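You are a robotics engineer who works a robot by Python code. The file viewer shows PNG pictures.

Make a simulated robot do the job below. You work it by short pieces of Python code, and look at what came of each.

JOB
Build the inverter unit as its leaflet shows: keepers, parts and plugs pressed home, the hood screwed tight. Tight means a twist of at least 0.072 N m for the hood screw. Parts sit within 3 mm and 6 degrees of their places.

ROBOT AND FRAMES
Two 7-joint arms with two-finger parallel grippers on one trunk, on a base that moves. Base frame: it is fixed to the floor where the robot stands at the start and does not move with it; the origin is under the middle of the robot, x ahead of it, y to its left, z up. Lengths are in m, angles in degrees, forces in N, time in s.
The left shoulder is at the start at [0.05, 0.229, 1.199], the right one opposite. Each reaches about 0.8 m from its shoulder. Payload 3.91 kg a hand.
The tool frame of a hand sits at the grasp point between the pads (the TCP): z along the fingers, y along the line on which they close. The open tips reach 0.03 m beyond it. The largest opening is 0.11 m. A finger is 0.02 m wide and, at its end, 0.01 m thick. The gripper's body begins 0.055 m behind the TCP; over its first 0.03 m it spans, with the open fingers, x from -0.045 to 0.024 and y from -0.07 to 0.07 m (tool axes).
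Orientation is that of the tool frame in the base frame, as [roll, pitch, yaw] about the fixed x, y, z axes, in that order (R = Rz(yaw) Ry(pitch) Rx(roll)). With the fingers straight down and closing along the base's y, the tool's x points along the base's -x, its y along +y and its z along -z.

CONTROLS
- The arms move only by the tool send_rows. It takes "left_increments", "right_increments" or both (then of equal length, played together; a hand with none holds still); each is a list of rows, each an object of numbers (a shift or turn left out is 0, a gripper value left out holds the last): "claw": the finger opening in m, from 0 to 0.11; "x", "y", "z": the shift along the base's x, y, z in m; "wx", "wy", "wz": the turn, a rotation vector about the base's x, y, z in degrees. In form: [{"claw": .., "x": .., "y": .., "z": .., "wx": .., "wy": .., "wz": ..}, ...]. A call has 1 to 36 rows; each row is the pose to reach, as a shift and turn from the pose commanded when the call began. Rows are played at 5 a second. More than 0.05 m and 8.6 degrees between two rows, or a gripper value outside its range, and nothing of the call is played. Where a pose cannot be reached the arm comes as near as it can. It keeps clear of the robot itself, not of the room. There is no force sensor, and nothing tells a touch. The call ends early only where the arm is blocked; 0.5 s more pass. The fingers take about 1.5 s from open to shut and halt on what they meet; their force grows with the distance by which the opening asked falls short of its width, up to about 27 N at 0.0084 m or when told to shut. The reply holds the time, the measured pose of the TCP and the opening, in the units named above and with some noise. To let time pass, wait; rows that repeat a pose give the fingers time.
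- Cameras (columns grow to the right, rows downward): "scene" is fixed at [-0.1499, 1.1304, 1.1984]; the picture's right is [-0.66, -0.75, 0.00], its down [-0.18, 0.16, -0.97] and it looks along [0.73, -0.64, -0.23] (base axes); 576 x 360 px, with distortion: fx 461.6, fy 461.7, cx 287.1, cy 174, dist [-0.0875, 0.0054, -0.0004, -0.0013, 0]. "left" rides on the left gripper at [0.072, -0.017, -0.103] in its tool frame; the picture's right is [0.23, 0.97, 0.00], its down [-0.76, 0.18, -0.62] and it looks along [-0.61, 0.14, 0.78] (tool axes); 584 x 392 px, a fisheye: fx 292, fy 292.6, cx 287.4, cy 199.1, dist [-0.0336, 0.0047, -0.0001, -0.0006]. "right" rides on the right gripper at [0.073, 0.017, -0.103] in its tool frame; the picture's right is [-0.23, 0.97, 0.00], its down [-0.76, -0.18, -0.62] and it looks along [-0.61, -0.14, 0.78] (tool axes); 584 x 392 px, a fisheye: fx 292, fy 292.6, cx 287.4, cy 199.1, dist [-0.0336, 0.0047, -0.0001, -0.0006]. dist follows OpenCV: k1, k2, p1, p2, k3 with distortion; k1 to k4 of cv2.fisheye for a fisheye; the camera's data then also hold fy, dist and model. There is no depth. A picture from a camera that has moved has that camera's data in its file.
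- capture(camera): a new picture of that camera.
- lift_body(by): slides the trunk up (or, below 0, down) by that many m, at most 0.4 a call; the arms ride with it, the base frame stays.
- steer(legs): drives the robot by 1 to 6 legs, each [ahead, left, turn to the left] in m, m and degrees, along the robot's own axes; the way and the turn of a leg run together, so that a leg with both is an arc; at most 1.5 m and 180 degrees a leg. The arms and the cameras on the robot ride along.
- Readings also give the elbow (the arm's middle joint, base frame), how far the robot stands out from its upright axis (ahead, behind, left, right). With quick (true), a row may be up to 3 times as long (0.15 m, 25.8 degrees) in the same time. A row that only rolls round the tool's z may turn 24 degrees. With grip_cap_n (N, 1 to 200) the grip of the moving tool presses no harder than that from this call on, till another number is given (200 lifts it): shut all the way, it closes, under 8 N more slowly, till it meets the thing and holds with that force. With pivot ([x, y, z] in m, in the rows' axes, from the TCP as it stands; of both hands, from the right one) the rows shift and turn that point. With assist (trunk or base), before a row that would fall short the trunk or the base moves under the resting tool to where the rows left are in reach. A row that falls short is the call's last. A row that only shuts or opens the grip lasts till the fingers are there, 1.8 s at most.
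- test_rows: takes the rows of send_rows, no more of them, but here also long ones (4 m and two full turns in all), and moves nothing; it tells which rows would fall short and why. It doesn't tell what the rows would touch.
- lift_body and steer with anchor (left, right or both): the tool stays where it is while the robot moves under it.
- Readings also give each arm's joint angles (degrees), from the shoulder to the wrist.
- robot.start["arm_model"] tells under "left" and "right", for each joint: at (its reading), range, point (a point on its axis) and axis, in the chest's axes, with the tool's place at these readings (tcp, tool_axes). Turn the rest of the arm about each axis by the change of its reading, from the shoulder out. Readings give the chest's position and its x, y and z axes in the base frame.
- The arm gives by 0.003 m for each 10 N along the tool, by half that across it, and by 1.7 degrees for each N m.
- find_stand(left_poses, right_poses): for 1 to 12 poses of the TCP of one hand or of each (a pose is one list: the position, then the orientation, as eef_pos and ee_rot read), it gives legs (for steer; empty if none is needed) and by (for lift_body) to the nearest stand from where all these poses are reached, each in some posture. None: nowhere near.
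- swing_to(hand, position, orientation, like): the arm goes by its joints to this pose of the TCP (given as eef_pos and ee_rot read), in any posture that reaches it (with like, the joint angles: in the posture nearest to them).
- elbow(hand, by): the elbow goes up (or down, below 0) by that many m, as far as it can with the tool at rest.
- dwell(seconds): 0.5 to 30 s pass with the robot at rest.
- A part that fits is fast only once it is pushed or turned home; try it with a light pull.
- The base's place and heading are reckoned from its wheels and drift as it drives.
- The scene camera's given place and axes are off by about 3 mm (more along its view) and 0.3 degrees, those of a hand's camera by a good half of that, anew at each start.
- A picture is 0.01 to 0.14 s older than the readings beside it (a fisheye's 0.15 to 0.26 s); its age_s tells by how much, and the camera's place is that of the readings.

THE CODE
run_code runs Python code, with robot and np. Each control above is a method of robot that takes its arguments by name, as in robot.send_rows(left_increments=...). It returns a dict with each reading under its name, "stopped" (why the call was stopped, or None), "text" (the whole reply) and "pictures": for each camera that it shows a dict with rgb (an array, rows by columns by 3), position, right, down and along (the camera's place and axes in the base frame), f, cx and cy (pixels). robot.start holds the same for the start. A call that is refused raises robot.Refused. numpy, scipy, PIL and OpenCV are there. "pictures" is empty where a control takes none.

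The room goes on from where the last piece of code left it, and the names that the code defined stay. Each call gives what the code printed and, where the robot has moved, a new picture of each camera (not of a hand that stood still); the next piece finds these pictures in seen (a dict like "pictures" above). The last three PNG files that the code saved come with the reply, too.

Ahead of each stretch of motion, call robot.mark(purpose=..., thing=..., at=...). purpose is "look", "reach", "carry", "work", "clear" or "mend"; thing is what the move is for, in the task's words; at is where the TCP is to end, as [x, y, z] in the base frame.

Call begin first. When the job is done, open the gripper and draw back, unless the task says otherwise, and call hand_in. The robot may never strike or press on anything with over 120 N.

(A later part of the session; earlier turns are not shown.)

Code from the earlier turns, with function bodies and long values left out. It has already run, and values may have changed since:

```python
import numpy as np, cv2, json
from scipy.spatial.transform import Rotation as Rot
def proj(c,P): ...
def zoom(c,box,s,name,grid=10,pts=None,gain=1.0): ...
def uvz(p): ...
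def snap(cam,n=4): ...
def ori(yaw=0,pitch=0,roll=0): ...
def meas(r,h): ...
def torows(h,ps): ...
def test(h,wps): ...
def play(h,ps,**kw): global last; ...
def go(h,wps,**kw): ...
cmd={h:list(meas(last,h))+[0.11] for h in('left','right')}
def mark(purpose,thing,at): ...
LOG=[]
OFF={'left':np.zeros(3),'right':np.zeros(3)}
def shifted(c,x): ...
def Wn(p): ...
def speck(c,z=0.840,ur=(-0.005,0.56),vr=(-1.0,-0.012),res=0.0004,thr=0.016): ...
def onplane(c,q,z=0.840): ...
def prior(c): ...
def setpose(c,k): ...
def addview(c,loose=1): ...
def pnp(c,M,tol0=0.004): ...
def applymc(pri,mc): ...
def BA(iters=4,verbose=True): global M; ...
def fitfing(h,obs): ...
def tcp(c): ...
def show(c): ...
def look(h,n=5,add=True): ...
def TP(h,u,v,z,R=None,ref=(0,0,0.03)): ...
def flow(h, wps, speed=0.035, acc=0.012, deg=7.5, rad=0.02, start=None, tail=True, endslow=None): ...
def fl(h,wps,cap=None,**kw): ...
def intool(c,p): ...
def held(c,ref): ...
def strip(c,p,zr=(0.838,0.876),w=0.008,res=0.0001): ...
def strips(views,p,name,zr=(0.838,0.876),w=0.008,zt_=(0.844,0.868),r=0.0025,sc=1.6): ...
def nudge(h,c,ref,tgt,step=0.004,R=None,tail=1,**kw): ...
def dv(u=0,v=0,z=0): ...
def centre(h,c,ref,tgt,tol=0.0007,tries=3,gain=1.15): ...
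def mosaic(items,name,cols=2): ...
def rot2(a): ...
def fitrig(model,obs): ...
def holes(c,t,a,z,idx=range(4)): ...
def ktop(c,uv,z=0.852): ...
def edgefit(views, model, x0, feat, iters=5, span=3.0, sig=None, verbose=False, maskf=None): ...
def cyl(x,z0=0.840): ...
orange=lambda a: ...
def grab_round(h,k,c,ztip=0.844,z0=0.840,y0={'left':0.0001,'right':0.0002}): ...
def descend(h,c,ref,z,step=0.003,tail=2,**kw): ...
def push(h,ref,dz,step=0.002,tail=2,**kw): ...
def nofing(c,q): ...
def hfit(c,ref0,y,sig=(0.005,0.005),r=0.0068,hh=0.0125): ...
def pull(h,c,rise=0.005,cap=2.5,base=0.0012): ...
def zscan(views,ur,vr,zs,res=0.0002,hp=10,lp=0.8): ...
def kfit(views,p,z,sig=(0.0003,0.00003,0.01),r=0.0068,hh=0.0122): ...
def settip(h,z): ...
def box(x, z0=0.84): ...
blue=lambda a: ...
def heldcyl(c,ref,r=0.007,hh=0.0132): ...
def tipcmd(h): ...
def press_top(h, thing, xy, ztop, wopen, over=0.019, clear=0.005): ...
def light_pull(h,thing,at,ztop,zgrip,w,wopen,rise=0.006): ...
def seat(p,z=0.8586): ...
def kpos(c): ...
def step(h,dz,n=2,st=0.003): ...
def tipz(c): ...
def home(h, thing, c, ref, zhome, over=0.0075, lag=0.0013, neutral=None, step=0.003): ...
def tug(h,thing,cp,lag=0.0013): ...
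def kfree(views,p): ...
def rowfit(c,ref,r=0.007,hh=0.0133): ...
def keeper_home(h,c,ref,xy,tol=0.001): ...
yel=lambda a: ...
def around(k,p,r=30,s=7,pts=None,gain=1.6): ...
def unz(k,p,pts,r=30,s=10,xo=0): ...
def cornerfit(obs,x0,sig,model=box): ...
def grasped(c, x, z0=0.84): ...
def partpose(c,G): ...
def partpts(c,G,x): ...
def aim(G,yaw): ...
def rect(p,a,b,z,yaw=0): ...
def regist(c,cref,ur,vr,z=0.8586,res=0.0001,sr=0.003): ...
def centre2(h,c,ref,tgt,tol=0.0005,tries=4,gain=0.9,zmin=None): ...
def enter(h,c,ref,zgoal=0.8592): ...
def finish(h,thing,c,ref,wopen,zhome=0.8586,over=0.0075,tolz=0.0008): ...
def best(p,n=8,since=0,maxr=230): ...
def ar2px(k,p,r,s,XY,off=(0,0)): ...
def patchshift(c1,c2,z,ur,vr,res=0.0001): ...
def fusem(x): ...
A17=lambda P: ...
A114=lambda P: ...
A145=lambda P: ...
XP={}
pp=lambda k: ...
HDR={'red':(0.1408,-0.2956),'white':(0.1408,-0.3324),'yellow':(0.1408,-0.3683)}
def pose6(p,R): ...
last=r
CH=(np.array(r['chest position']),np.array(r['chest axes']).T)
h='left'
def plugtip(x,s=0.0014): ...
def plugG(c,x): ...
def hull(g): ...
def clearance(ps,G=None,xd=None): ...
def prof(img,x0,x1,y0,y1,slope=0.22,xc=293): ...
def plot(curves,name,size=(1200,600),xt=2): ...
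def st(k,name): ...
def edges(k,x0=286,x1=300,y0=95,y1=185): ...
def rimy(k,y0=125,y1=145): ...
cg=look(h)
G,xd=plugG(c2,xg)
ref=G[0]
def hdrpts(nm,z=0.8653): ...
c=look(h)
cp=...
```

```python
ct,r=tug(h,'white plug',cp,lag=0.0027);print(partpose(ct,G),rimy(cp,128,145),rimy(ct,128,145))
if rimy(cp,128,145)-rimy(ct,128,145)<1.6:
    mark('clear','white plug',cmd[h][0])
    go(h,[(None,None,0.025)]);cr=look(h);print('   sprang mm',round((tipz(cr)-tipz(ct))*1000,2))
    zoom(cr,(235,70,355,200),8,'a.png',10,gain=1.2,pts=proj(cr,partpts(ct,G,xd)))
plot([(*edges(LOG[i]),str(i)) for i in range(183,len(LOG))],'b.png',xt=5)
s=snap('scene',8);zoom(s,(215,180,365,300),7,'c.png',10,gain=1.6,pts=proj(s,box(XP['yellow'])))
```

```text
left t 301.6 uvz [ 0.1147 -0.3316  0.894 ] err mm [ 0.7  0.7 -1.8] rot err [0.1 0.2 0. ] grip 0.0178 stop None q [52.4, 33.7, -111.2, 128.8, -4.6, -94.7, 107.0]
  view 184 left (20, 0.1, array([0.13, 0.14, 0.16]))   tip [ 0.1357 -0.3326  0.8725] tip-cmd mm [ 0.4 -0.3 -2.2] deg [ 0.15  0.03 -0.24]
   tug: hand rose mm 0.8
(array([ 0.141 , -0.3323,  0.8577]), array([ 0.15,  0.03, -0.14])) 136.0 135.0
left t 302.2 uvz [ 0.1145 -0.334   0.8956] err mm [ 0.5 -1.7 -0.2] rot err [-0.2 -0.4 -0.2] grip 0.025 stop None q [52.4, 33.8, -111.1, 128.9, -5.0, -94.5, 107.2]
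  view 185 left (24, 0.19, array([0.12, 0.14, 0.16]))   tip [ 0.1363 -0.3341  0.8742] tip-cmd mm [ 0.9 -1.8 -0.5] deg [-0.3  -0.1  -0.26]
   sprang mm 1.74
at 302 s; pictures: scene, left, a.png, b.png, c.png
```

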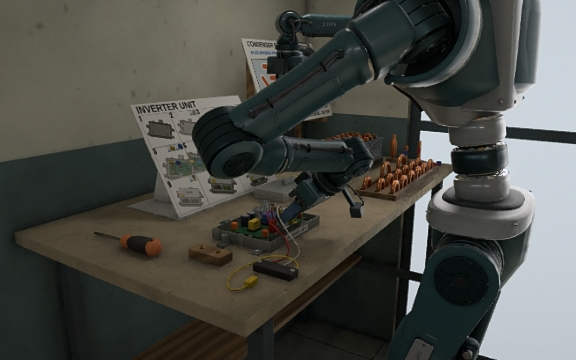

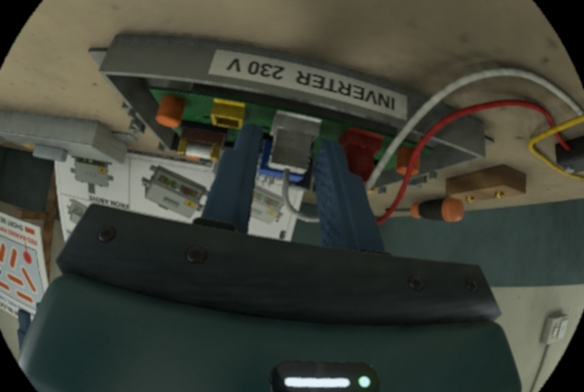

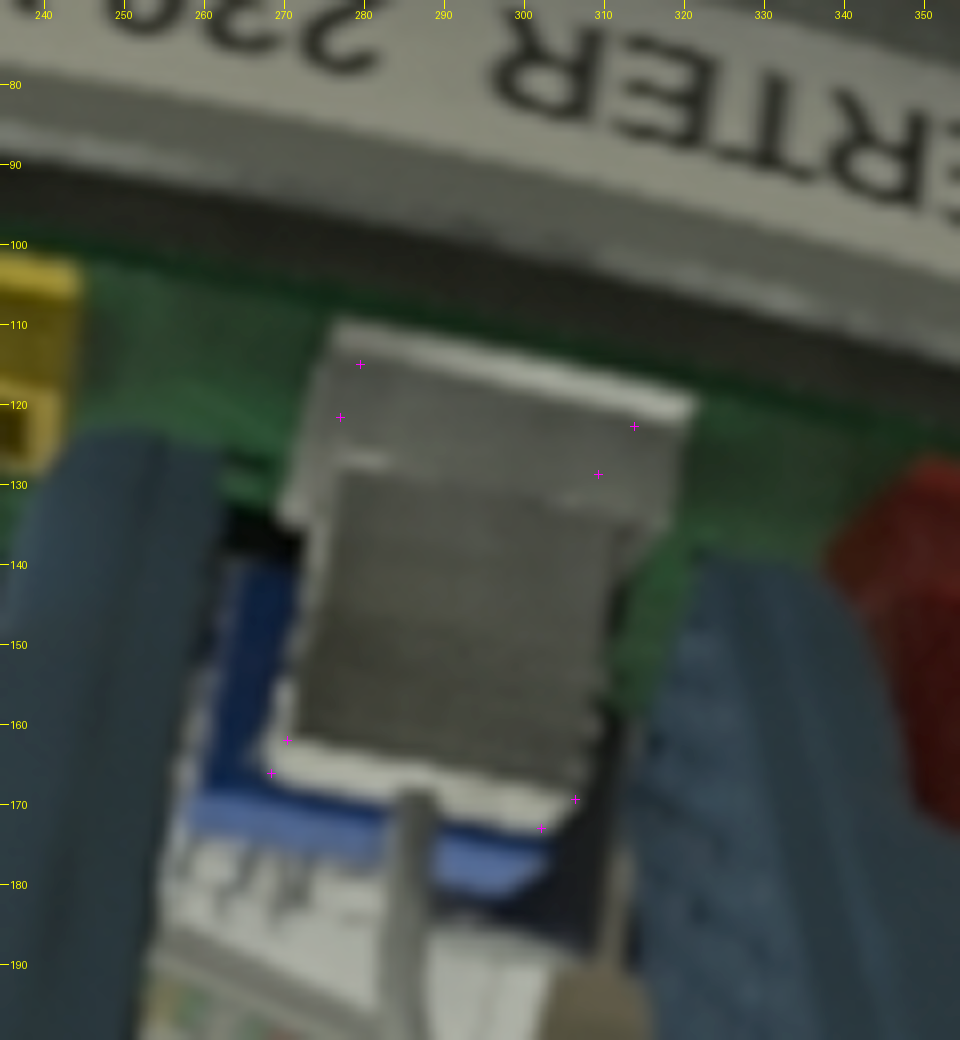

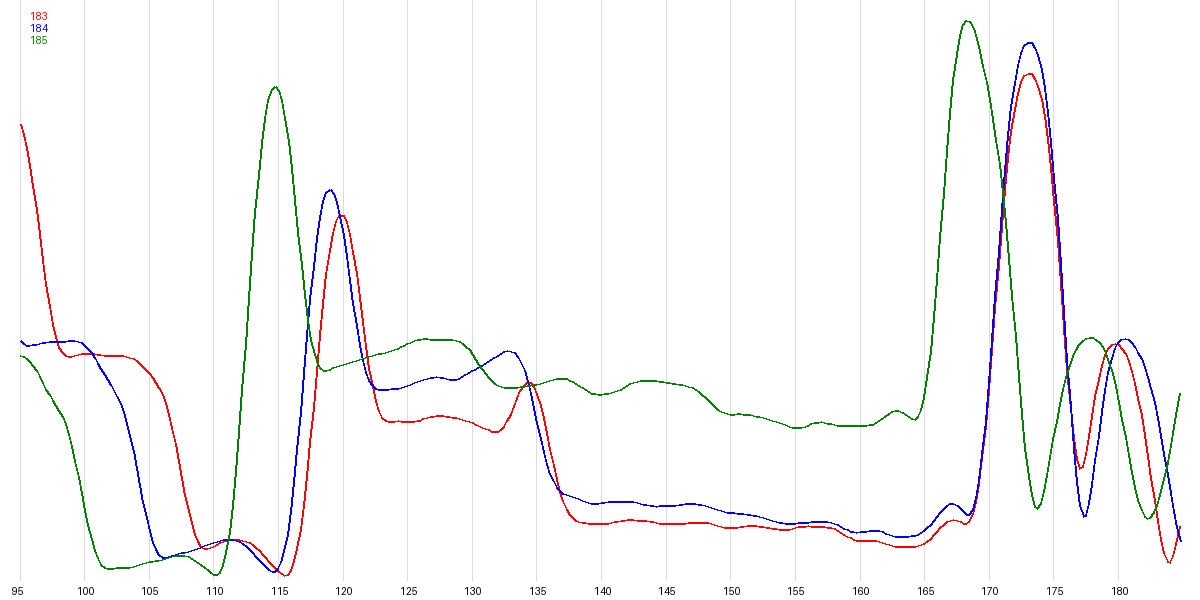

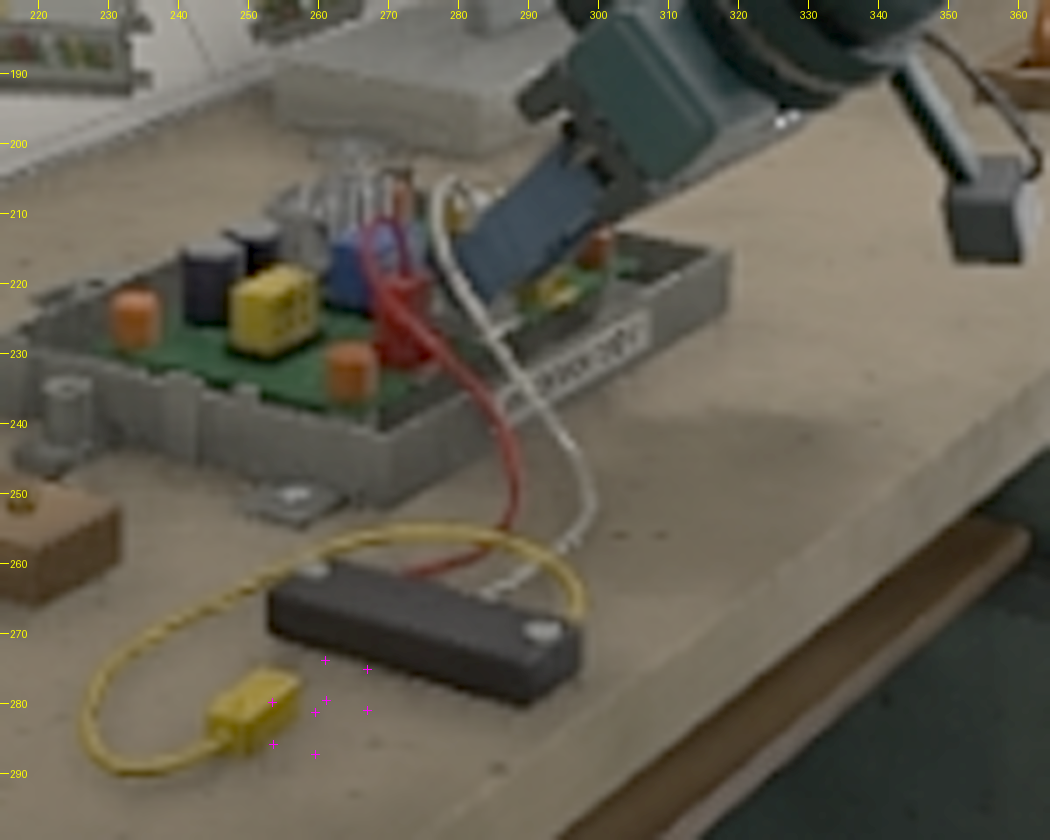

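```python
x=XP['yellow'];Rp=ori(90+np.degrees(x[2]),-45);OFF['left']=dv(0.0,-0.0005,-0.001)
pg=TP(h,*plugtip(x,0.0016),0.8503,Rp);p0=cmd[h][0].copy();Rf=cmd[h][1]
def slerp(Ra,Rb,f): return Rot.from_rotvec((Rb*Ra.inv()).as_rotvec()*f)*Ra
pr=p0+cmd[h][1].apply([0,0,-0.05])
Rm=slerp(Rf,Rp,0.45)
wp=[(pr,None,None),(TP(h,0.085,-0.27,0.945,Rm),Rm,None),(pg+dv(z=0.055),Rp,0.021),(pg+dv(z=0.004),Rp,0.021)]
ps=flow(h,wp,speed=0.035,acc=0.012,rad=0.016);clearance(ps[::2]);test(h,wp)
mark('reach','yellow plug',pg)
play(h,ps+[ps[-1]])
cg=look(h)
zoom(cg,(235,90,355,210),8,'a.png',10,gain=1.4,pts=proj(cg,box(XP['yellow'])))
```

```text
finger [ 0.121 -0.345  0.875] body [ 0.05  -0.402  0.926]  cam [-0.014 -0.349  0.926]
finger [ 0.091 -0.305  0.904] body [ 0.02  -0.259  0.955]  cam [-0.04  -0.348  0.961]
finger [ 0.083 -0.291  0.91 ] body [ 0.013 -0.248  0.964]  cam [-0.032 -0.342  0.991]
finger [ 0.075 -0.278  0.918] body [ 0.006 -0.237  0.976]  cam [-0.02  -0.332  1.021]
finger [ 0.068 -0.267  0.928] body [ 0.    -0.228  0.989]  cam [-0.005 -0.316  1.05 ]
finger [ 0.059 -0.249  0.933] body [-0.006 -0.21   0.996]  cam [ 0.011 -0.288  1.069]
finger [ 0.061 -0.202  0.922] body [ 0.025 -0.123  0.979]  cam [ 0.025 -0.242  1.072]
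finger [ 0.05  -0.171  0.913] body [ 0.009 -0.09   0.963]  cam [ 0.039 -0.191  1.07 ]
finger [ 0.04  -0.141  0.906] body [-0.007 -0.059  0.949]  cam [ 0.052 -0.137  1.064]
finger [ 0.032 -0.11   0.9  ] body [-0.022 -0.029  0.938]  cam [ 0.062 -0.08   1.053]
finger [ 0.062 -0.094  0.873] body [ 0.112 -0.003  0.909]  cam [ 0.065 -0.057  1.023]
finger [ 0.062 -0.094  0.849] body [ 0.112 -0.003  0.885]  cam [ 0.065 -0.057  0.998]
finger [ 0.062 -0.094  0.848] body [ 0.112 -0.003  0.884]  cam [ 0.065 -0.057  0.997]
left hand would fall short: row 5, 6, 7, 8, 9, 10, 11, 12, 13, 14, 15 (row 5: joint 4 at its end (1 is at the shoulder); short by 0.005 m and 2.0 degrees; another posture of the arm reaches the last pose; with assist the robot looks for a place from which the rows are in reach)
t: 303.9
left_eef_pos: [0.4881, 0.5089, 0.9457]
left_ee_rot: [-166.5, 31.3, -142.5]
left_grip_width: 0.025
left_joint angles: [50.2, 43.4, -98.7, 143.9, 10.2, -97.1, 116.4]
left_elbow: [0.3476, 0.7849, 1.1042]
left hand out of reach, approached as far as the arm can: row 6 (row 6: joint 4 at its end (1 is at the shoulder); short by 0.007 m and 4.0 degrees)
right_eef_pos: [0.8032, 0.2674, 1.1182]
right_ee_rot: [-179.8, 0.0, -74.1]
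right_grip_width: 0.0359
right_joint angles: [100.2, 36.8, -96.3, 83.9, -81.9, 90.6, 136.6]
right_elbow: [0.6453, 0.0108, 1.3015]
left joints allow a turn about the tool's z of: [340.0, -110.0]
trunk travel left (down, up): [-0.479, 0.024]
robot x, y, heading: [0.2455, 0.3123, 15.7]
stands out: [0.583, 0.295, 0.49, 0.465]
chest position: [0.242, 0.3093, 1.2589]
chest axes: [[0.962, 0.2729, 0.0], [-0.2729, 0.962, 0.0001], [0.0, -0.0001, 1.0]]
left t 303.9 uvz [ 0.0789 -0.3075  0.9457] err mm [  28.5 -226.7   69.2] rot err [ 73.8 -35.7 -60.8] grip 0.025 stop None q [50.2, 43.4, -98.7, 143.9, 10.2, -97.1, 116.4]
Traceback (most recent call last):
  File "code164", line 9, in <module>
    play(h,ps+[ps[-1]])
    ~~~~^^^^^^^^^^^^^^^
  File "code10", line 44, in play
    print(r['text']);rep(r,h);raise RuntimeError('stopped')
                              ^^^^^^^^^^^^^^^^^^^^^^^^^^^^^
RuntimeError: stopped
at 304 s; pictures: scene, left
```

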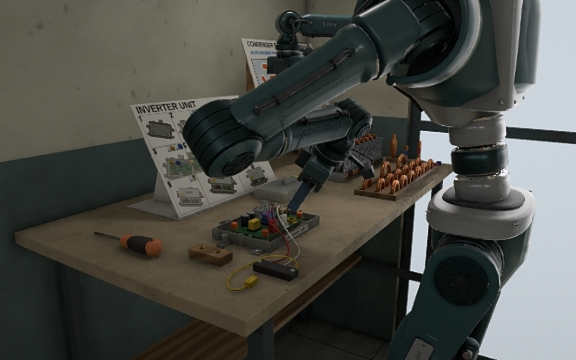

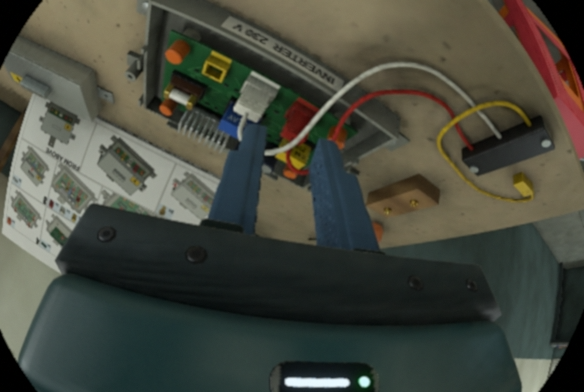

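```python
def testps(h,ps):
    k=max(1,int(np.ceil(len(ps)/36)));t=robot.test_rows(**{h+'_increments':torows(h,ps[::-1][::k][::-1])})['text'];print(t);return 'every row' in t
SH={'left':lambda:CH[0]+CH[1]@[0.05,0.229,0],'right':lambda:CH[0]+CH[1]@[0.05,-0.229,0]}
def wd(h,ps): return np.array([np.linalg.norm(p+R.apply([0,0,-0.19])-SH[h]()) for p,R,g in ps]).round(3)
print(wd(h,ps))
p,R=meas(last,h);tg6=ps[5];print(uvz(p),uvz(tg6[0]),np.degrees((R*tg6[1].inv()).as_rotvec()))
cmd[h]=[p.copy(),R,0.025]
c=look(h)
Rm=ori(48,0)
wp=[(TP(h,0.10,-0.275,0.935,Rm),Rm,None),(pg+dv(z=0.055),Rp,0.021),(pg+dv(z=0.022),Rp,0.021)]
ps=flow(h,wp,speed=0.035,acc=0.012,rad=0.016);clearance(ps[::2]);print(wd(h,ps));ok=testps(h,ps)
zoom(c,(292,0,584,260),4,'a.png',20,gain=1.4)
```

```text
[0.288 0.268 0.249 0.238 0.229 0.221 0.215 0.21  0.209 0.209 0.213 0.222
 0.235 0.251 0.269 0.29  0.311 0.335 0.358 0.379 0.391 0.4   0.405 0.406
 0.406]
[ 0.0789 -0.3075  0.9457] [ 0.0773 -0.3012  0.9505] [ 2.48051503 -1.25088384 -2.00349115]
  view 186 left (51, 0.12, array([0.17, 0.19, 0.2 ]))   tip [ 0.0953 -0.3077  0.9206] tip-cmd mm [-0.2  0.7 -0.2] deg [-0.06  0.11  0.01]
finger [ 0.082 -0.288  0.911] body [ 0.012 -0.247  0.968]  cam [-0.024 -0.343  1.001]
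finger [ 0.08  -0.28   0.916] body [ 0.014 -0.247  0.982]  cam [-0.003 -0.345  1.023]
finger [ 0.077 -0.273  0.924] body [ 0.02  -0.246  1.   ]  cam [ 0.028 -0.344  1.046]
finger [ 0.076 -0.266  0.934] body [ 0.03  -0.245  1.019]  cam [ 0.062 -0.338  1.064]
finger [ 0.075 -0.221  0.925] body [ 0.058 -0.154  1.003]  cam [ 0.07  -0.288  1.069]
finger [ 0.06  -0.187  0.916] body [ 0.035 -0.111  0.982]  cam [ 0.073 -0.229  1.069]
finger [ 0.047 -0.154  0.908] body [ 0.011 -0.073  0.963]  cam [ 0.073 -0.166  1.064]
finger [ 0.035 -0.12   0.902] body [-0.012 -0.039  0.945]  cam [ 0.07  -0.1    1.056]
finger [ 0.063 -0.095  0.89 ] body [ 0.112 -0.004  0.926]  cam [ 0.065 -0.058  1.04 ]
finger [ 0.062 -0.094  0.867] body [ 0.112 -0.003  0.903]  cam [ 0.065 -0.057  1.016]
finger [ 0.062 -0.094  0.866] body [ 0.112 -0.003  0.902]  cam [ 0.065 -0.057  1.015]
[0.228 0.231 0.237 0.246 0.257 0.271 0.285 0.284 0.281 0.283 0.289 0.299
 0.313 0.33  0.349 0.368 0.381 0.39  0.395 0.396 0.396]
every row is in reach
at 304 s; pictures: scene, a.png
```

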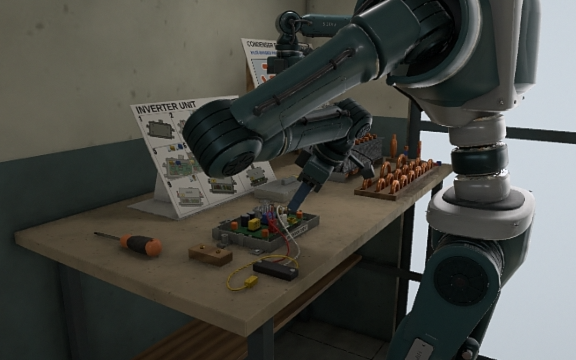

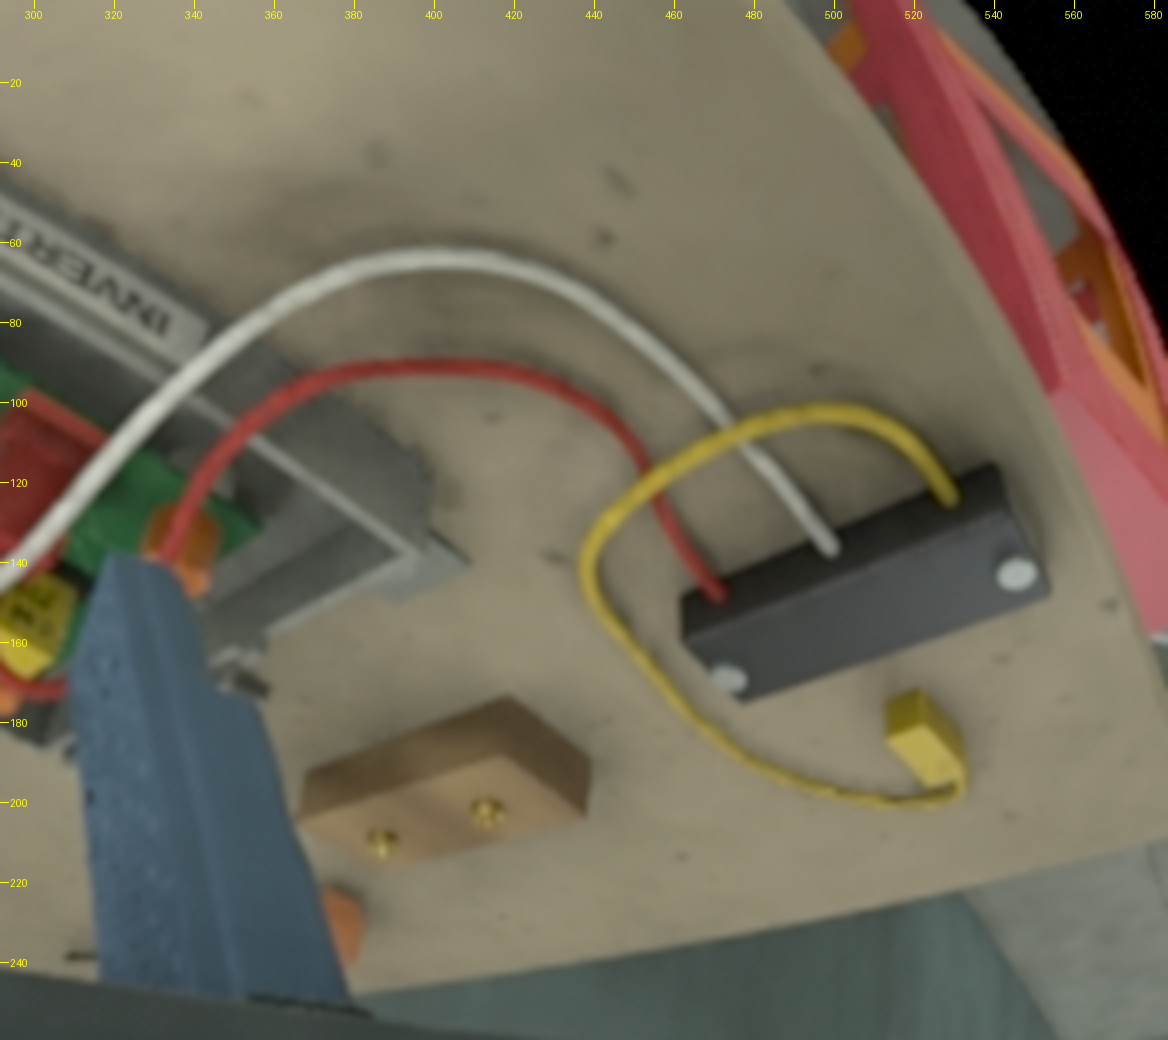

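```python
mark('reach','yellow plug',pg)
play(h,ps+[ps[-1]])
c=look(h)
zoom(c,(235,90,355,210),8,'a.png',10,gain=1.4,pts=proj(c,box(XP['yellow'])))
```

```text
left t 308.3 uvz [ 0.0512 -0.0795  0.8949] err mm [0.8 1.3 0.4] rot err [ 0.5 -0.2 -0.3] grip 0.0208 stop None q [27.8, 92.6, -77.4, 106.9, 143.6, -41.4, 63.2]
  view 187 left (39, 0.13, array([0.24, 0.27, 0.23]))   tip [ 0.0542 -0.101   0.8735] tip-cmd mm [1.4 0.9 0.2] deg [ 0.27 -0.39 -0.2 ]
at 308 s; pictures: scene, left, a.png
```

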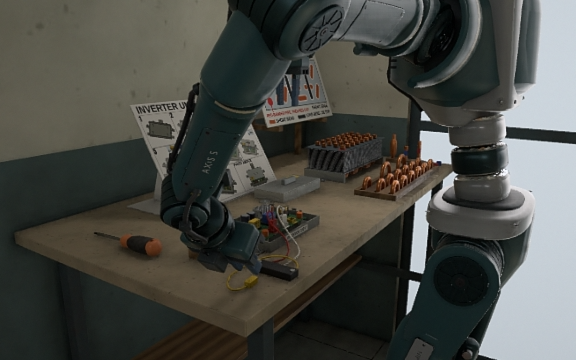

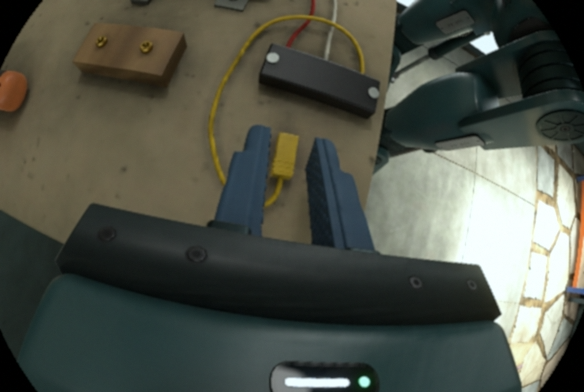

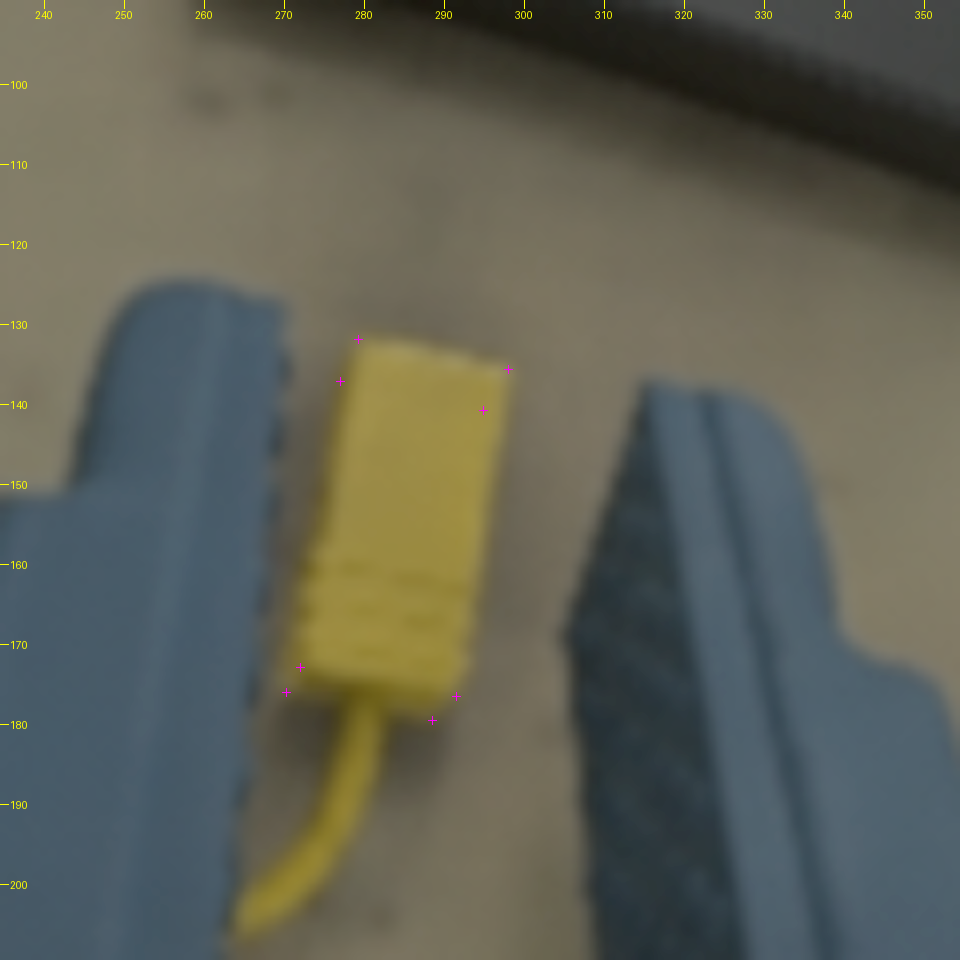

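```python
XP['yellow']=cornerfit([(c,[(279.3,131.0),(298.6,135.2),(272.2,172.8),(292,176.3)]),(LOG[20],ar2px(LOG[20],(0.048,-0.105,0.846),45,5,[(530,498),(526,623)],(450,450))),(LOG[24],ar2px(LOG[24],(0.048,-0.105,0.846),32,7,[(1102,650),(1065,760),(1226,738),(1190,840)],(900,450)))],XP['yellow'],[0.003,0.003,0.1,0.001,0.001,0.0005])
x=XP['yellow'];tg=np.r_[plugtip(x,0.0015),0.8494];cur=held(c,[0,0,0.03]);print(tg,cur)
p1=cmd[h][0]+dv(*(tg-cur))
ps=flow(h,[(p1+dv(z=0.012),None,None),(p1,None,None)],speed=0.01,acc=0.005,rad=0.005);play(h,ps+[ps[-1]])
cg=look(h)
zoom(cg,(235,90,355,210),8,'a.png',10,gain=1.4,pts=proj(cg,box(XP['yellow'])))
```

```text
[ 0.053  -0.1042  0.1068  0.0059  0.0128  0.0108] 6.1 0.58
[ 0.05280729 -0.10266368  0.8494    ] [ 0.0542 -0.101   0.8735]
left t 309.8 uvz [ 0.049  -0.0818  0.8707] err mm [0.  0.7 0.3] rot err [ 0.2  0.  -0.3] grip 0.0208 stop None q [26.4, 89.1, -78.5, 103.8, 144.2, -40.2, 60.9]
  view 188 left (26, 0.11, array([0.27, 0.35, 0.26]))   tip [ 0.0516 -0.1041  0.8493] tip-cmd mm [ 0.2 -0.5  0.1] deg [ 0.04 -0.05 -0.29]
at 310 s; pictures: scene, left, a.png
```

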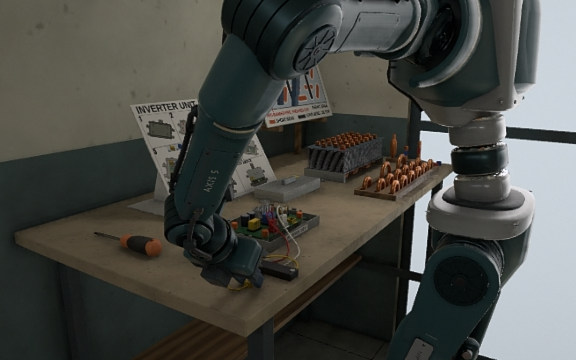

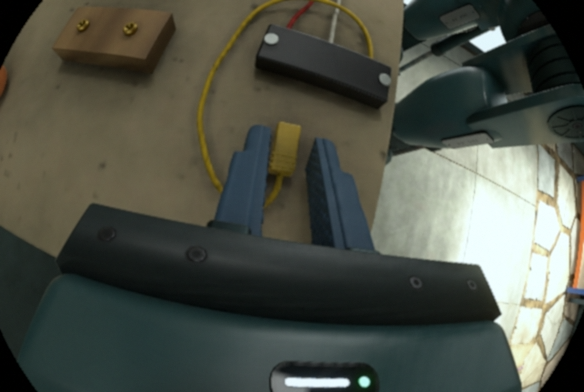

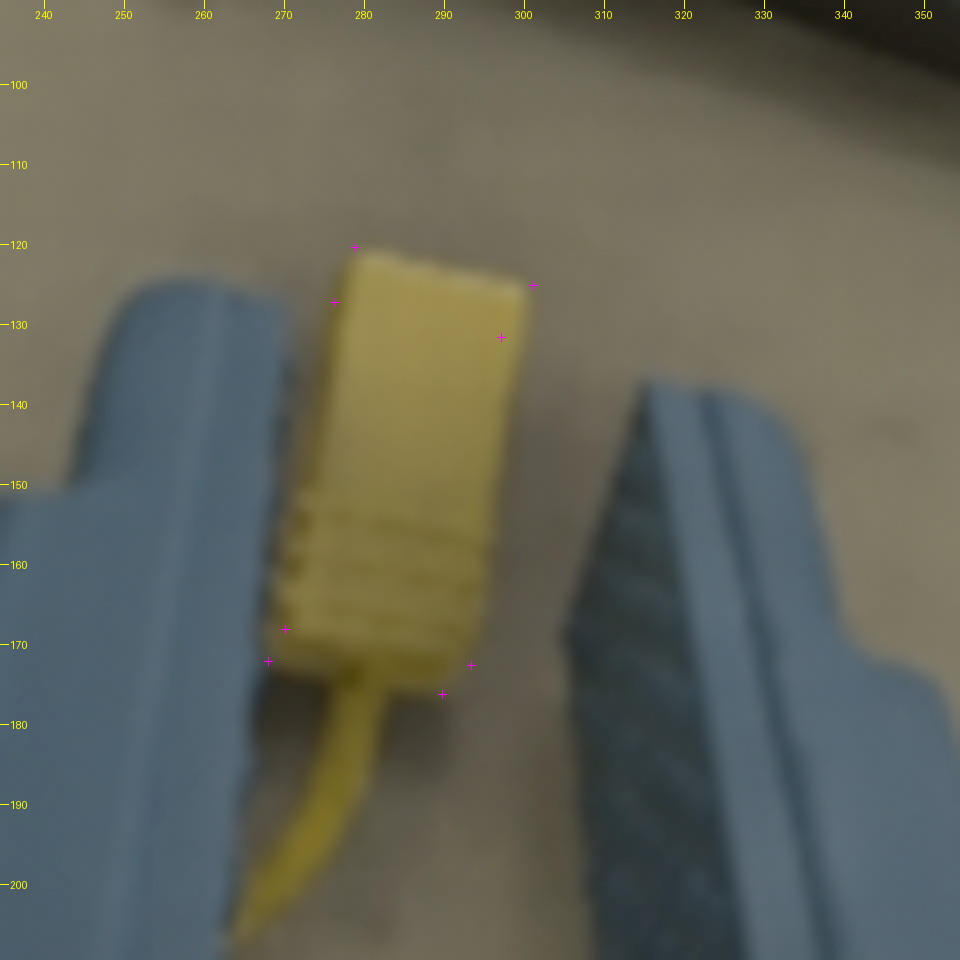

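```python
go(h,[(cmd[h][0]+dv(0.0008,0.001,0.0),None,0.017),(None,None,0.0),(None,None,None)])
c2=look(h)
zoom(c2,(245,100,345,200),9,'a.png',5,gain=1.4,pts=proj(c2,box(XP['yellow'])))
```

```text
left t 310.7 uvz [ 0.0496 -0.0803  0.8703] err mm [-0.2  1.2 -0.1] rot err [ 0.2  0.  -0.3] grip 0.0109 stop None q [26.4, 89.1, -78.4, 103.4, 144.3, -40.6, 60.8]
  view 189 left (28, 0.1, array([0.25, 0.33, 0.2 ]))   tip [ 0.0527 -0.1024  0.8497] tip-cmd mm [0.5 0.1 0.5] deg [ 0.07 -0.01 -0.28]
at 311 s; pictures: scene, left, a.png
```

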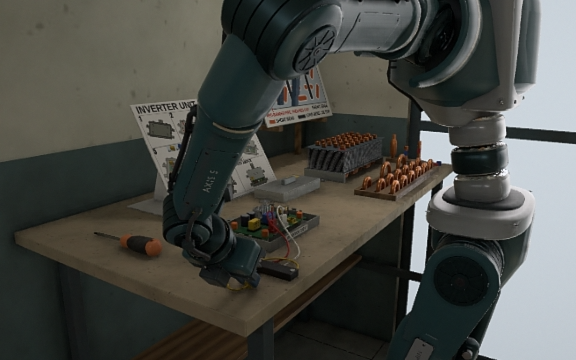

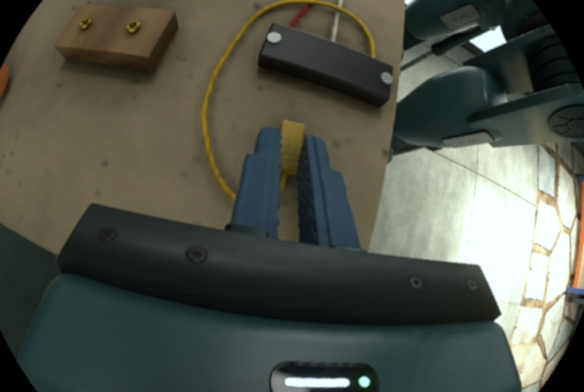

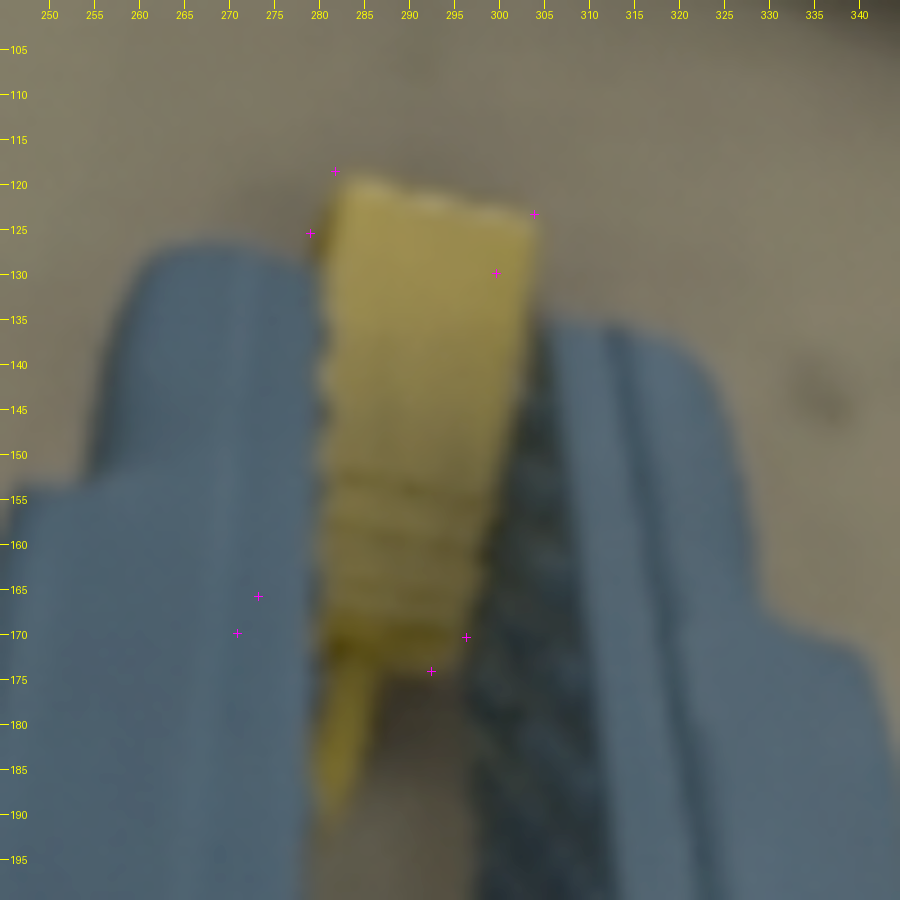

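```python
xg=cornerfit([(c2,[(282.3,118.4),(304.3,123.2),(296.5,170.2)])],XP['yellow'],[0.001,0.001,0.004,0.0002,0.0002,0.0001]);xg[5]=0.0104
G,xd=plugG(c2,xg);ref=G[0];print(ref*1000)
Rt=aim(G,0.1);p0=cmd[h][0].copy();OFF['left']=dv(0.0,-0.0003,-0.001);pt=TP(h,*HDR['yellow'],0.8715,Rt,ref)
Rm=ori(48,0)
wp=[(p0+dv(v=-0.003,z=0.06),None,None),(TP(h,0.075,-0.235,0.955,Rm),Rm,None)]
ps=flow(h,wp,speed=0.035,acc=0.012,rad=0.02);clearance(ps[::3],G,xd);print(wd(h,ps))
if testps(h,ps):
    mark('carry','yellow plug',pt)
    play(h,ps)
    c=look(h);print(partpose(c,G))
    zoom(c,(0,0,584,300),2,'a.png',50,gain=1.4,pts=proj(c,partpts(c,G,xd)))
    s=snap('scene',8);zoom(s,(200,140,365,300),6,'c.png',10,gain=1.6)
```

```text
[ 0.0528 -0.1043  0.1057  0.0059  0.0128  0.0108] 6.1 0.11
[ 7.21354523  0.16269539 43.5689877 ]
finger [ 0.059 -0.096  0.852] body [ 0.112 -0.004  0.888] part [ 0.06  -0.117  0.85 ] cam [ 0.064 -0.058  1.002]
finger [ 0.036 -0.115  0.906] body [-0.018 -0.034  0.948] part [ 0.048 -0.136  0.903] cam [ 0.065 -0.092  1.06 ]
finger [ 0.045 -0.15   0.921] body [ 0.007 -0.07   0.979] part [ 0.052 -0.172  0.913] cam [ 0.062 -0.171  1.076]
finger [ 0.057 -0.186  0.939] body [ 0.034 -0.114  1.014] part [ 0.06  -0.207  0.926] cam [ 0.052 -0.246  1.085]
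finger [ 0.066 -0.211  0.953] body [ 0.051 -0.149  1.037] part [ 0.067 -0.23   0.937] cam [ 0.043 -0.291  1.087]
finger [ 0.087 -0.232  0.955] body [ 0.157 -0.248  1.041] part [ 0.077 -0.241  0.939] cam [ 0.041 -0.298  1.087]
[0.402 0.389 0.37  0.35  0.331 0.313 0.297 0.282 0.27  0.261 0.255 0.253
 0.252 0.252 0.252 0.252]
every row is in reach
left t 314.3 uvz [ 0.076  -0.2347  0.9855] err mm [ 1.   0.  -0.5] rot err [ 0.1 -0.2 -0.3] grip 0.0109 stop None q [49.2, 57.3, -66.5, 138.8, 67.0, -97.7, 123.2]
  view 190 left (51, 0.11, array([0.31, 0.32, 0.27]))   tip [ 0.0758 -0.2361  0.9561] tip-cmd mm [ 0.8 -1.4  0.1] deg [ 0.07 -0.11 -0.34]
(array([ 0.0709, -0.2413,  0.9425]), array([-18.61,  42.29,  45.11]))
at 314 s; pictures: scene, left, a.png, c.png
```

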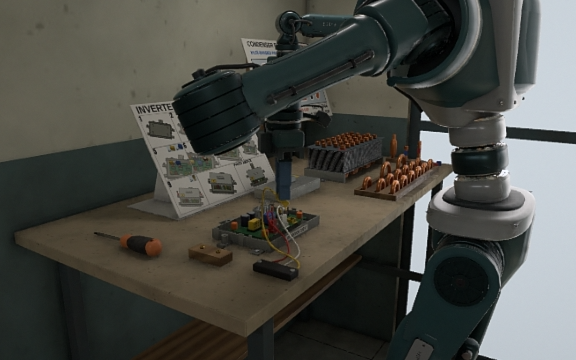

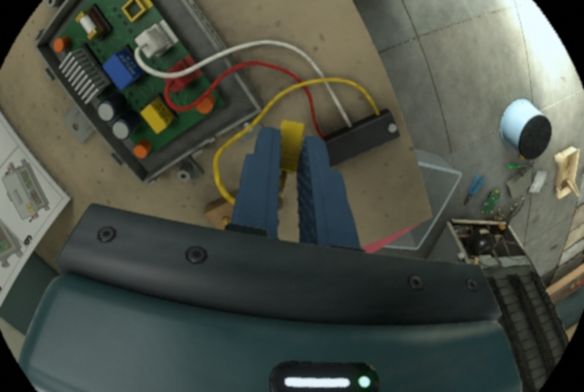

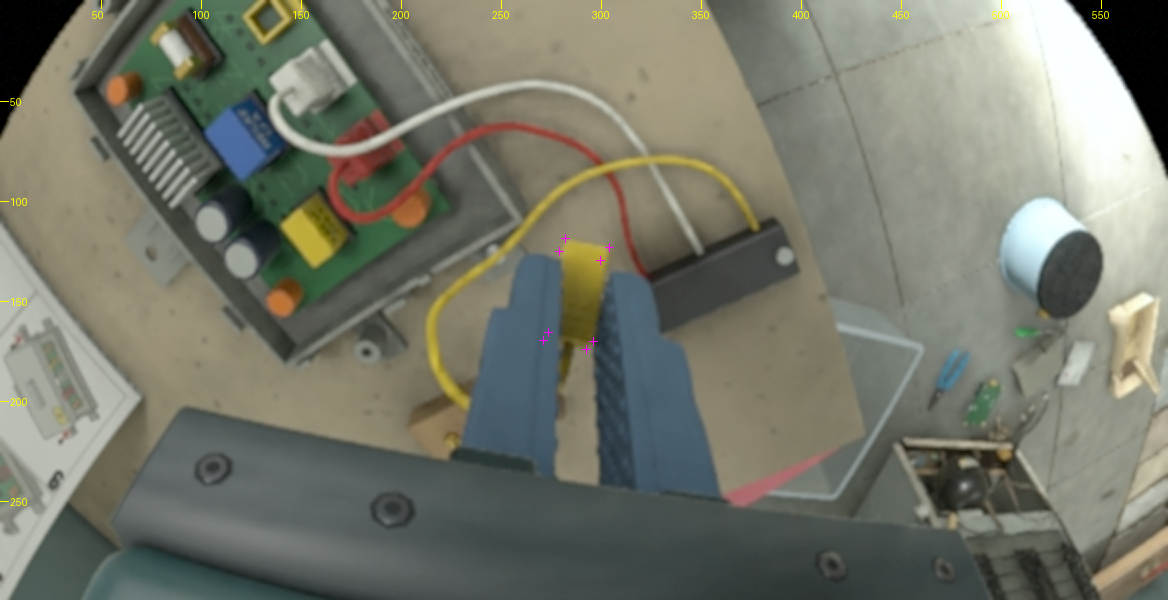

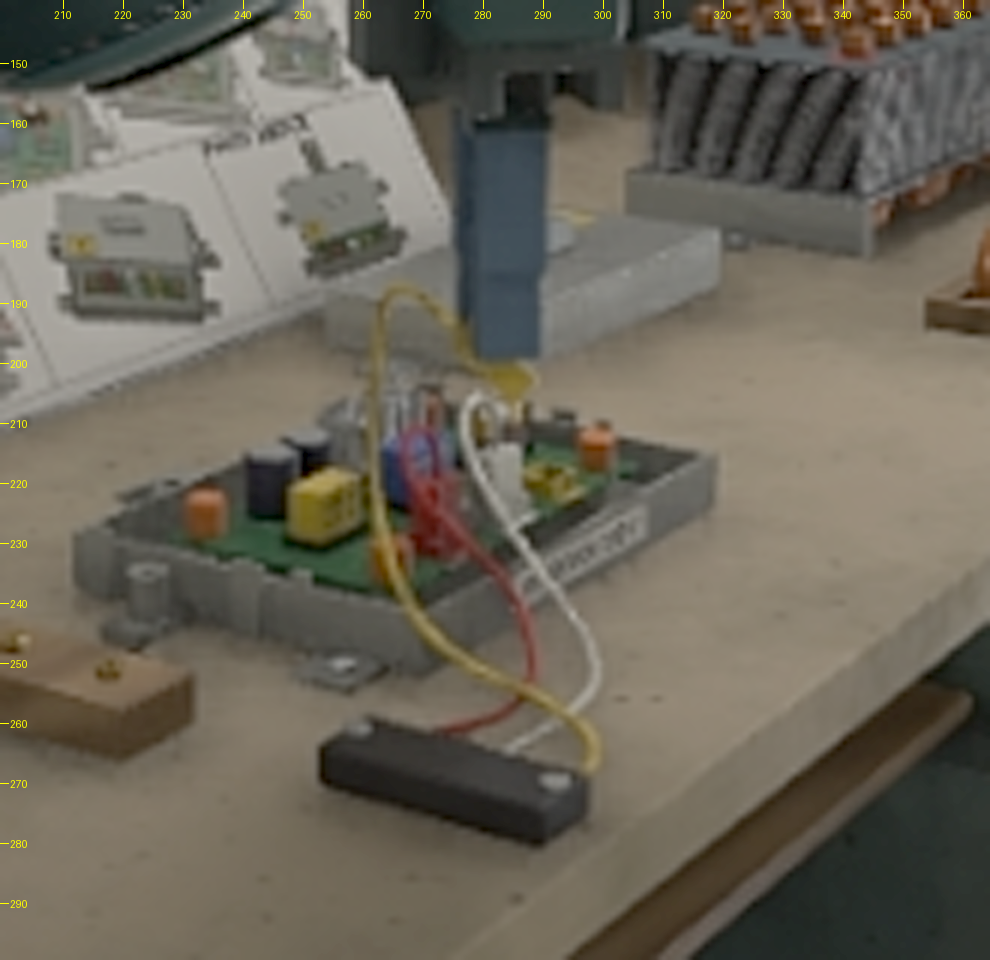

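```python
Rm2=slerp(Rm,Rt,0.5)
wp=[(TP(h,0.10,-0.335,0.935,Rm2),Rm2,None),(pt+dv(z=0.02),Rt,None),(pt,Rt,None)]
ps=flow(h,wp,speed=0.03,acc=0.01,rad=0.014);clearance(ps[::2],G,xd);print(wd(h,ps))
if testps(h,ps):
    play(h,ps+[ps[-1]])
    c=look(h);print(partpose(c,G))
    zoom(c,(235,70,355,200),8,'a.png',10,gain=1.3,pts=np.r_[proj(c,partpts(c,G,xd)),proj(c,hdrpts('yellow'))])
    s=snap('scene',8);zoom(s,(200,160,365,300),6,'c.png',10,gain=1.6)
```

```text
finger [ 0.056 -0.236  0.953] body [ 0.007 -0.212  1.038] part [ 0.07  -0.24   0.937] cam [ 0.038 -0.305  1.084]
finger [ 0.066 -0.268  0.943] body [ 0.01  -0.241  1.023] part [ 0.082 -0.273  0.929] cam [ 0.022 -0.34   1.066]
finger [ 0.08  -0.307  0.933] body [ 0.016 -0.275  1.006] part [ 0.096 -0.313  0.921] cam [ 0.005 -0.377  1.041]
finger [ 0.096 -0.328  0.921] body [ 0.028 -0.29   0.986] part [ 0.113 -0.337  0.911] cam [-0.005 -0.39   1.011]
finger [ 0.116 -0.34   0.908] body [ 0.045 -0.295  0.965] part [ 0.133 -0.351  0.9  ] cam [-0.007 -0.389  0.977]
finger [ 0.13  -0.36   0.898] body [ 0.059 -0.298  0.949] part [ 0.136 -0.373  0.891] cam [-0.005 -0.385  0.949]
finger [ 0.13  -0.35   0.881] body [ 0.06  -0.298  0.932] part [ 0.136 -0.374  0.874] cam [-0.005 -0.386  0.932]
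finger [ 0.13  -0.376  0.879] body [ 0.06  -0.298  0.93 ] part [ 0.136 -0.374  0.872] cam [-0.005 -0.386  0.93 ]
[0.25  0.248 0.247 0.249 0.255 0.262 0.267 0.273 0.28  0.287 0.293 0.301
 0.306 0.307 0.307]
every row is in reach
left t 317.6 uvz [ 0.1161 -0.3687  0.9053] err mm [ 0.6 -0.4 -3.1] rot err [ 0.1 -0.   0. ] grip 0.0109 stop None q [57.3, 24.7, -112.9, 126.9, 2.1, -99.7, 111.2]
  view 191 left (31, 0.15, array([0.15, 0.2 , 0.16]))   tip [ 0.1369 -0.3692  0.8851] tip-cmd mm [ 0.1 -0.9 -2.1] deg [ 0.04 -0.05 -0.1 ]
(array([ 0.1414, -0.3691,  0.8704]), array([ 0.04, -0.05,  0.  ]))
at 318 s; pictures: scene, left, a.png, c.png
```

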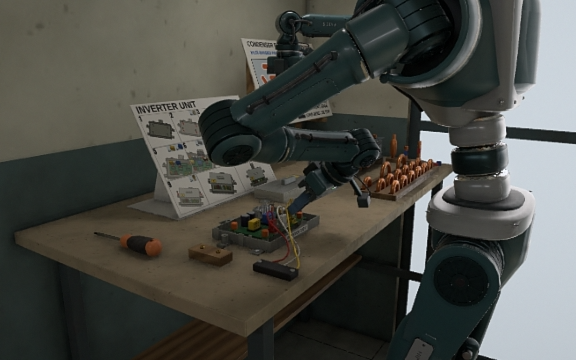

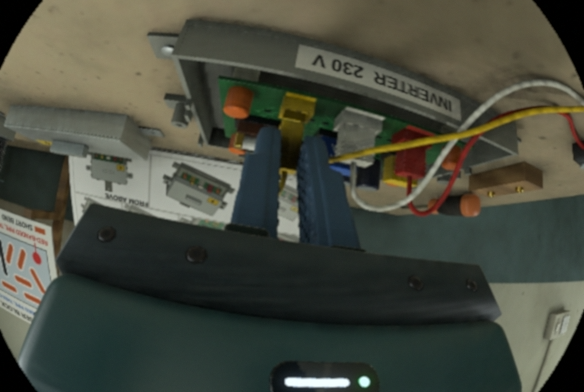

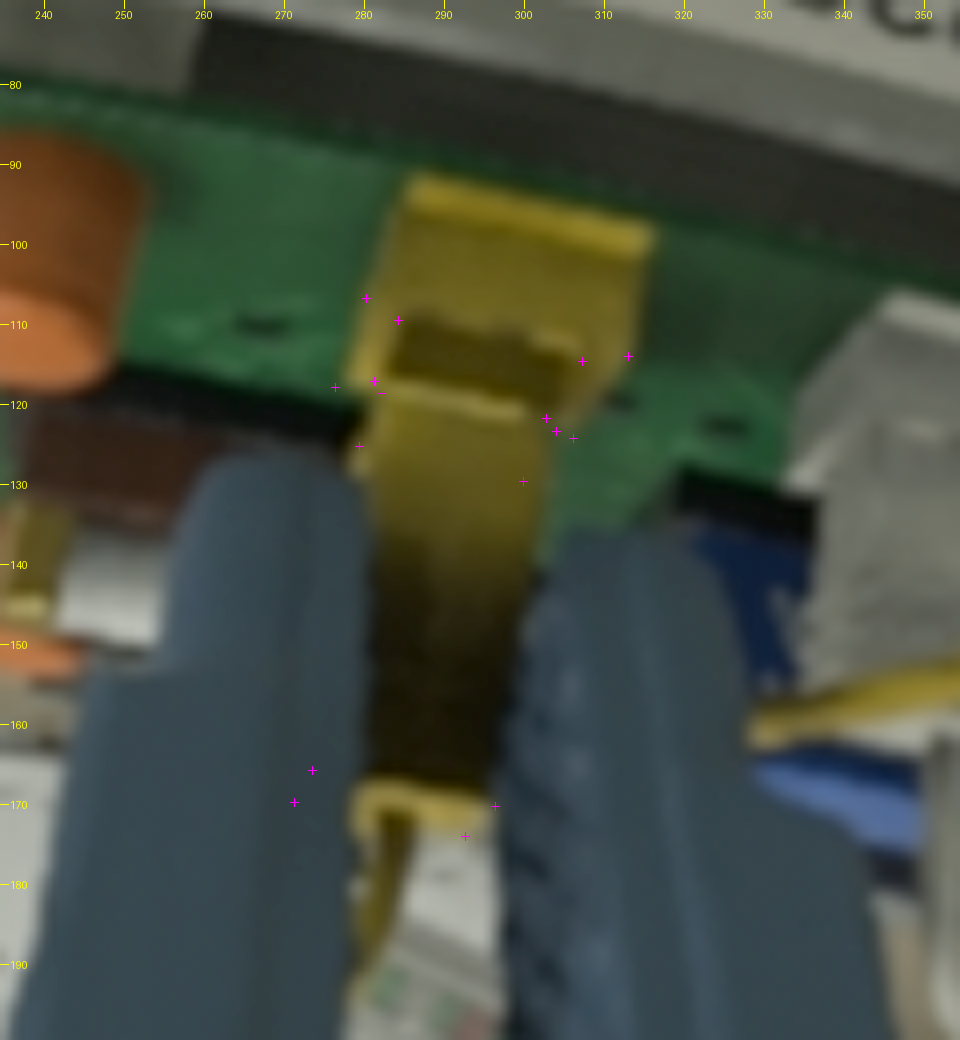

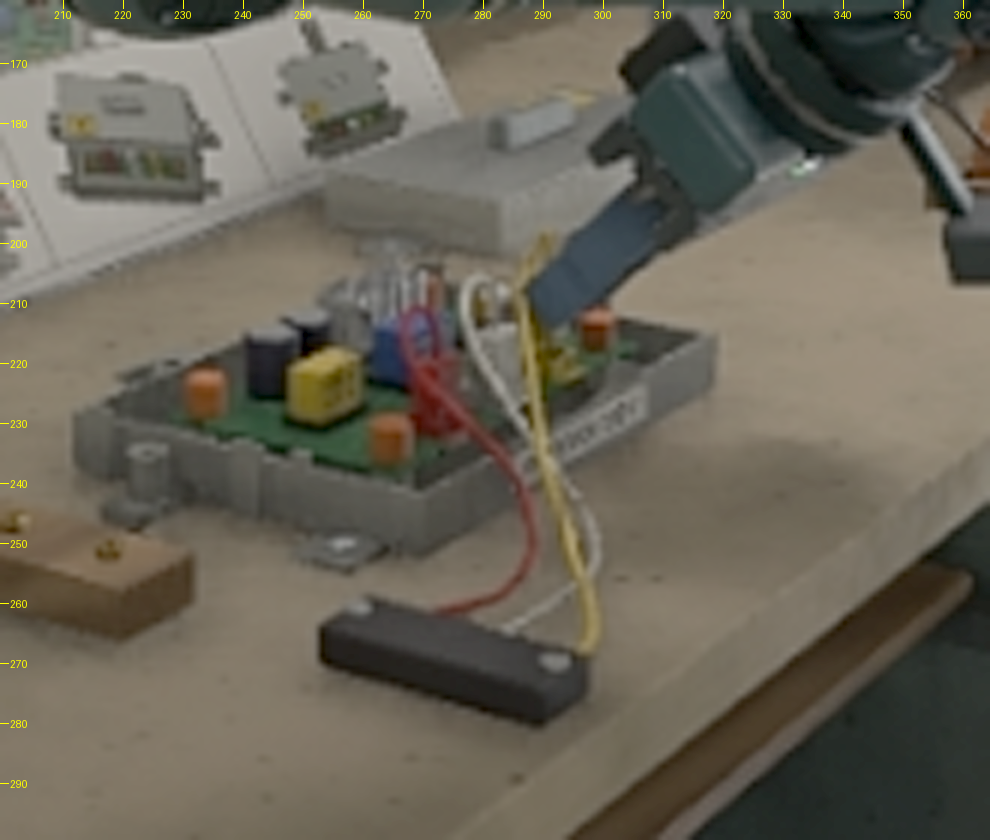

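```python
HDR['yellow']=(0.1412,-0.3683)
mark('carry','yellow plug',TP(h,*HDR['yellow'],0.859,None,ref))
e=np.r_[HDR['yellow'],0.8670]-held(c,ref);e[:2]*=0.6
go(h,[(cmd[h][0]+dv(*e),None,None,0.002),(None,None,None),(None,None,None)])
c=look(h);print(partpose(c,G))
zoom(c,(235,70,355,200),8,'a.png',10,gain=1.3,pts=np.r_[proj(c,partpts(c,G,xd)),proj(c,hdrpts('yellow'))])
```

```text
left t 318.5 uvz [ 0.1163 -0.3691  0.904 ] err mm [ 0.9 -1.2 -1. ] rot err [ 0.1 -0.   0. ] grip 0.0109 stop None q [57.1, 24.7, -113.1, 126.4, 1.8, -99.3, 111.3]
  view 192 left (29, 0.14, array([0.14, 0.22, 0.16]))   tip [ 0.1374 -0.3689  0.8829] tip-cmd mm [ 0.8 -1.1 -0.9] deg [ 0.08 -0.09 -0.  ]
(array([ 0.142 , -0.3688,  0.8682]), array([ 0.08, -0.09,  0.1 ]))
at 319 s; pictures: scene, a.png
```

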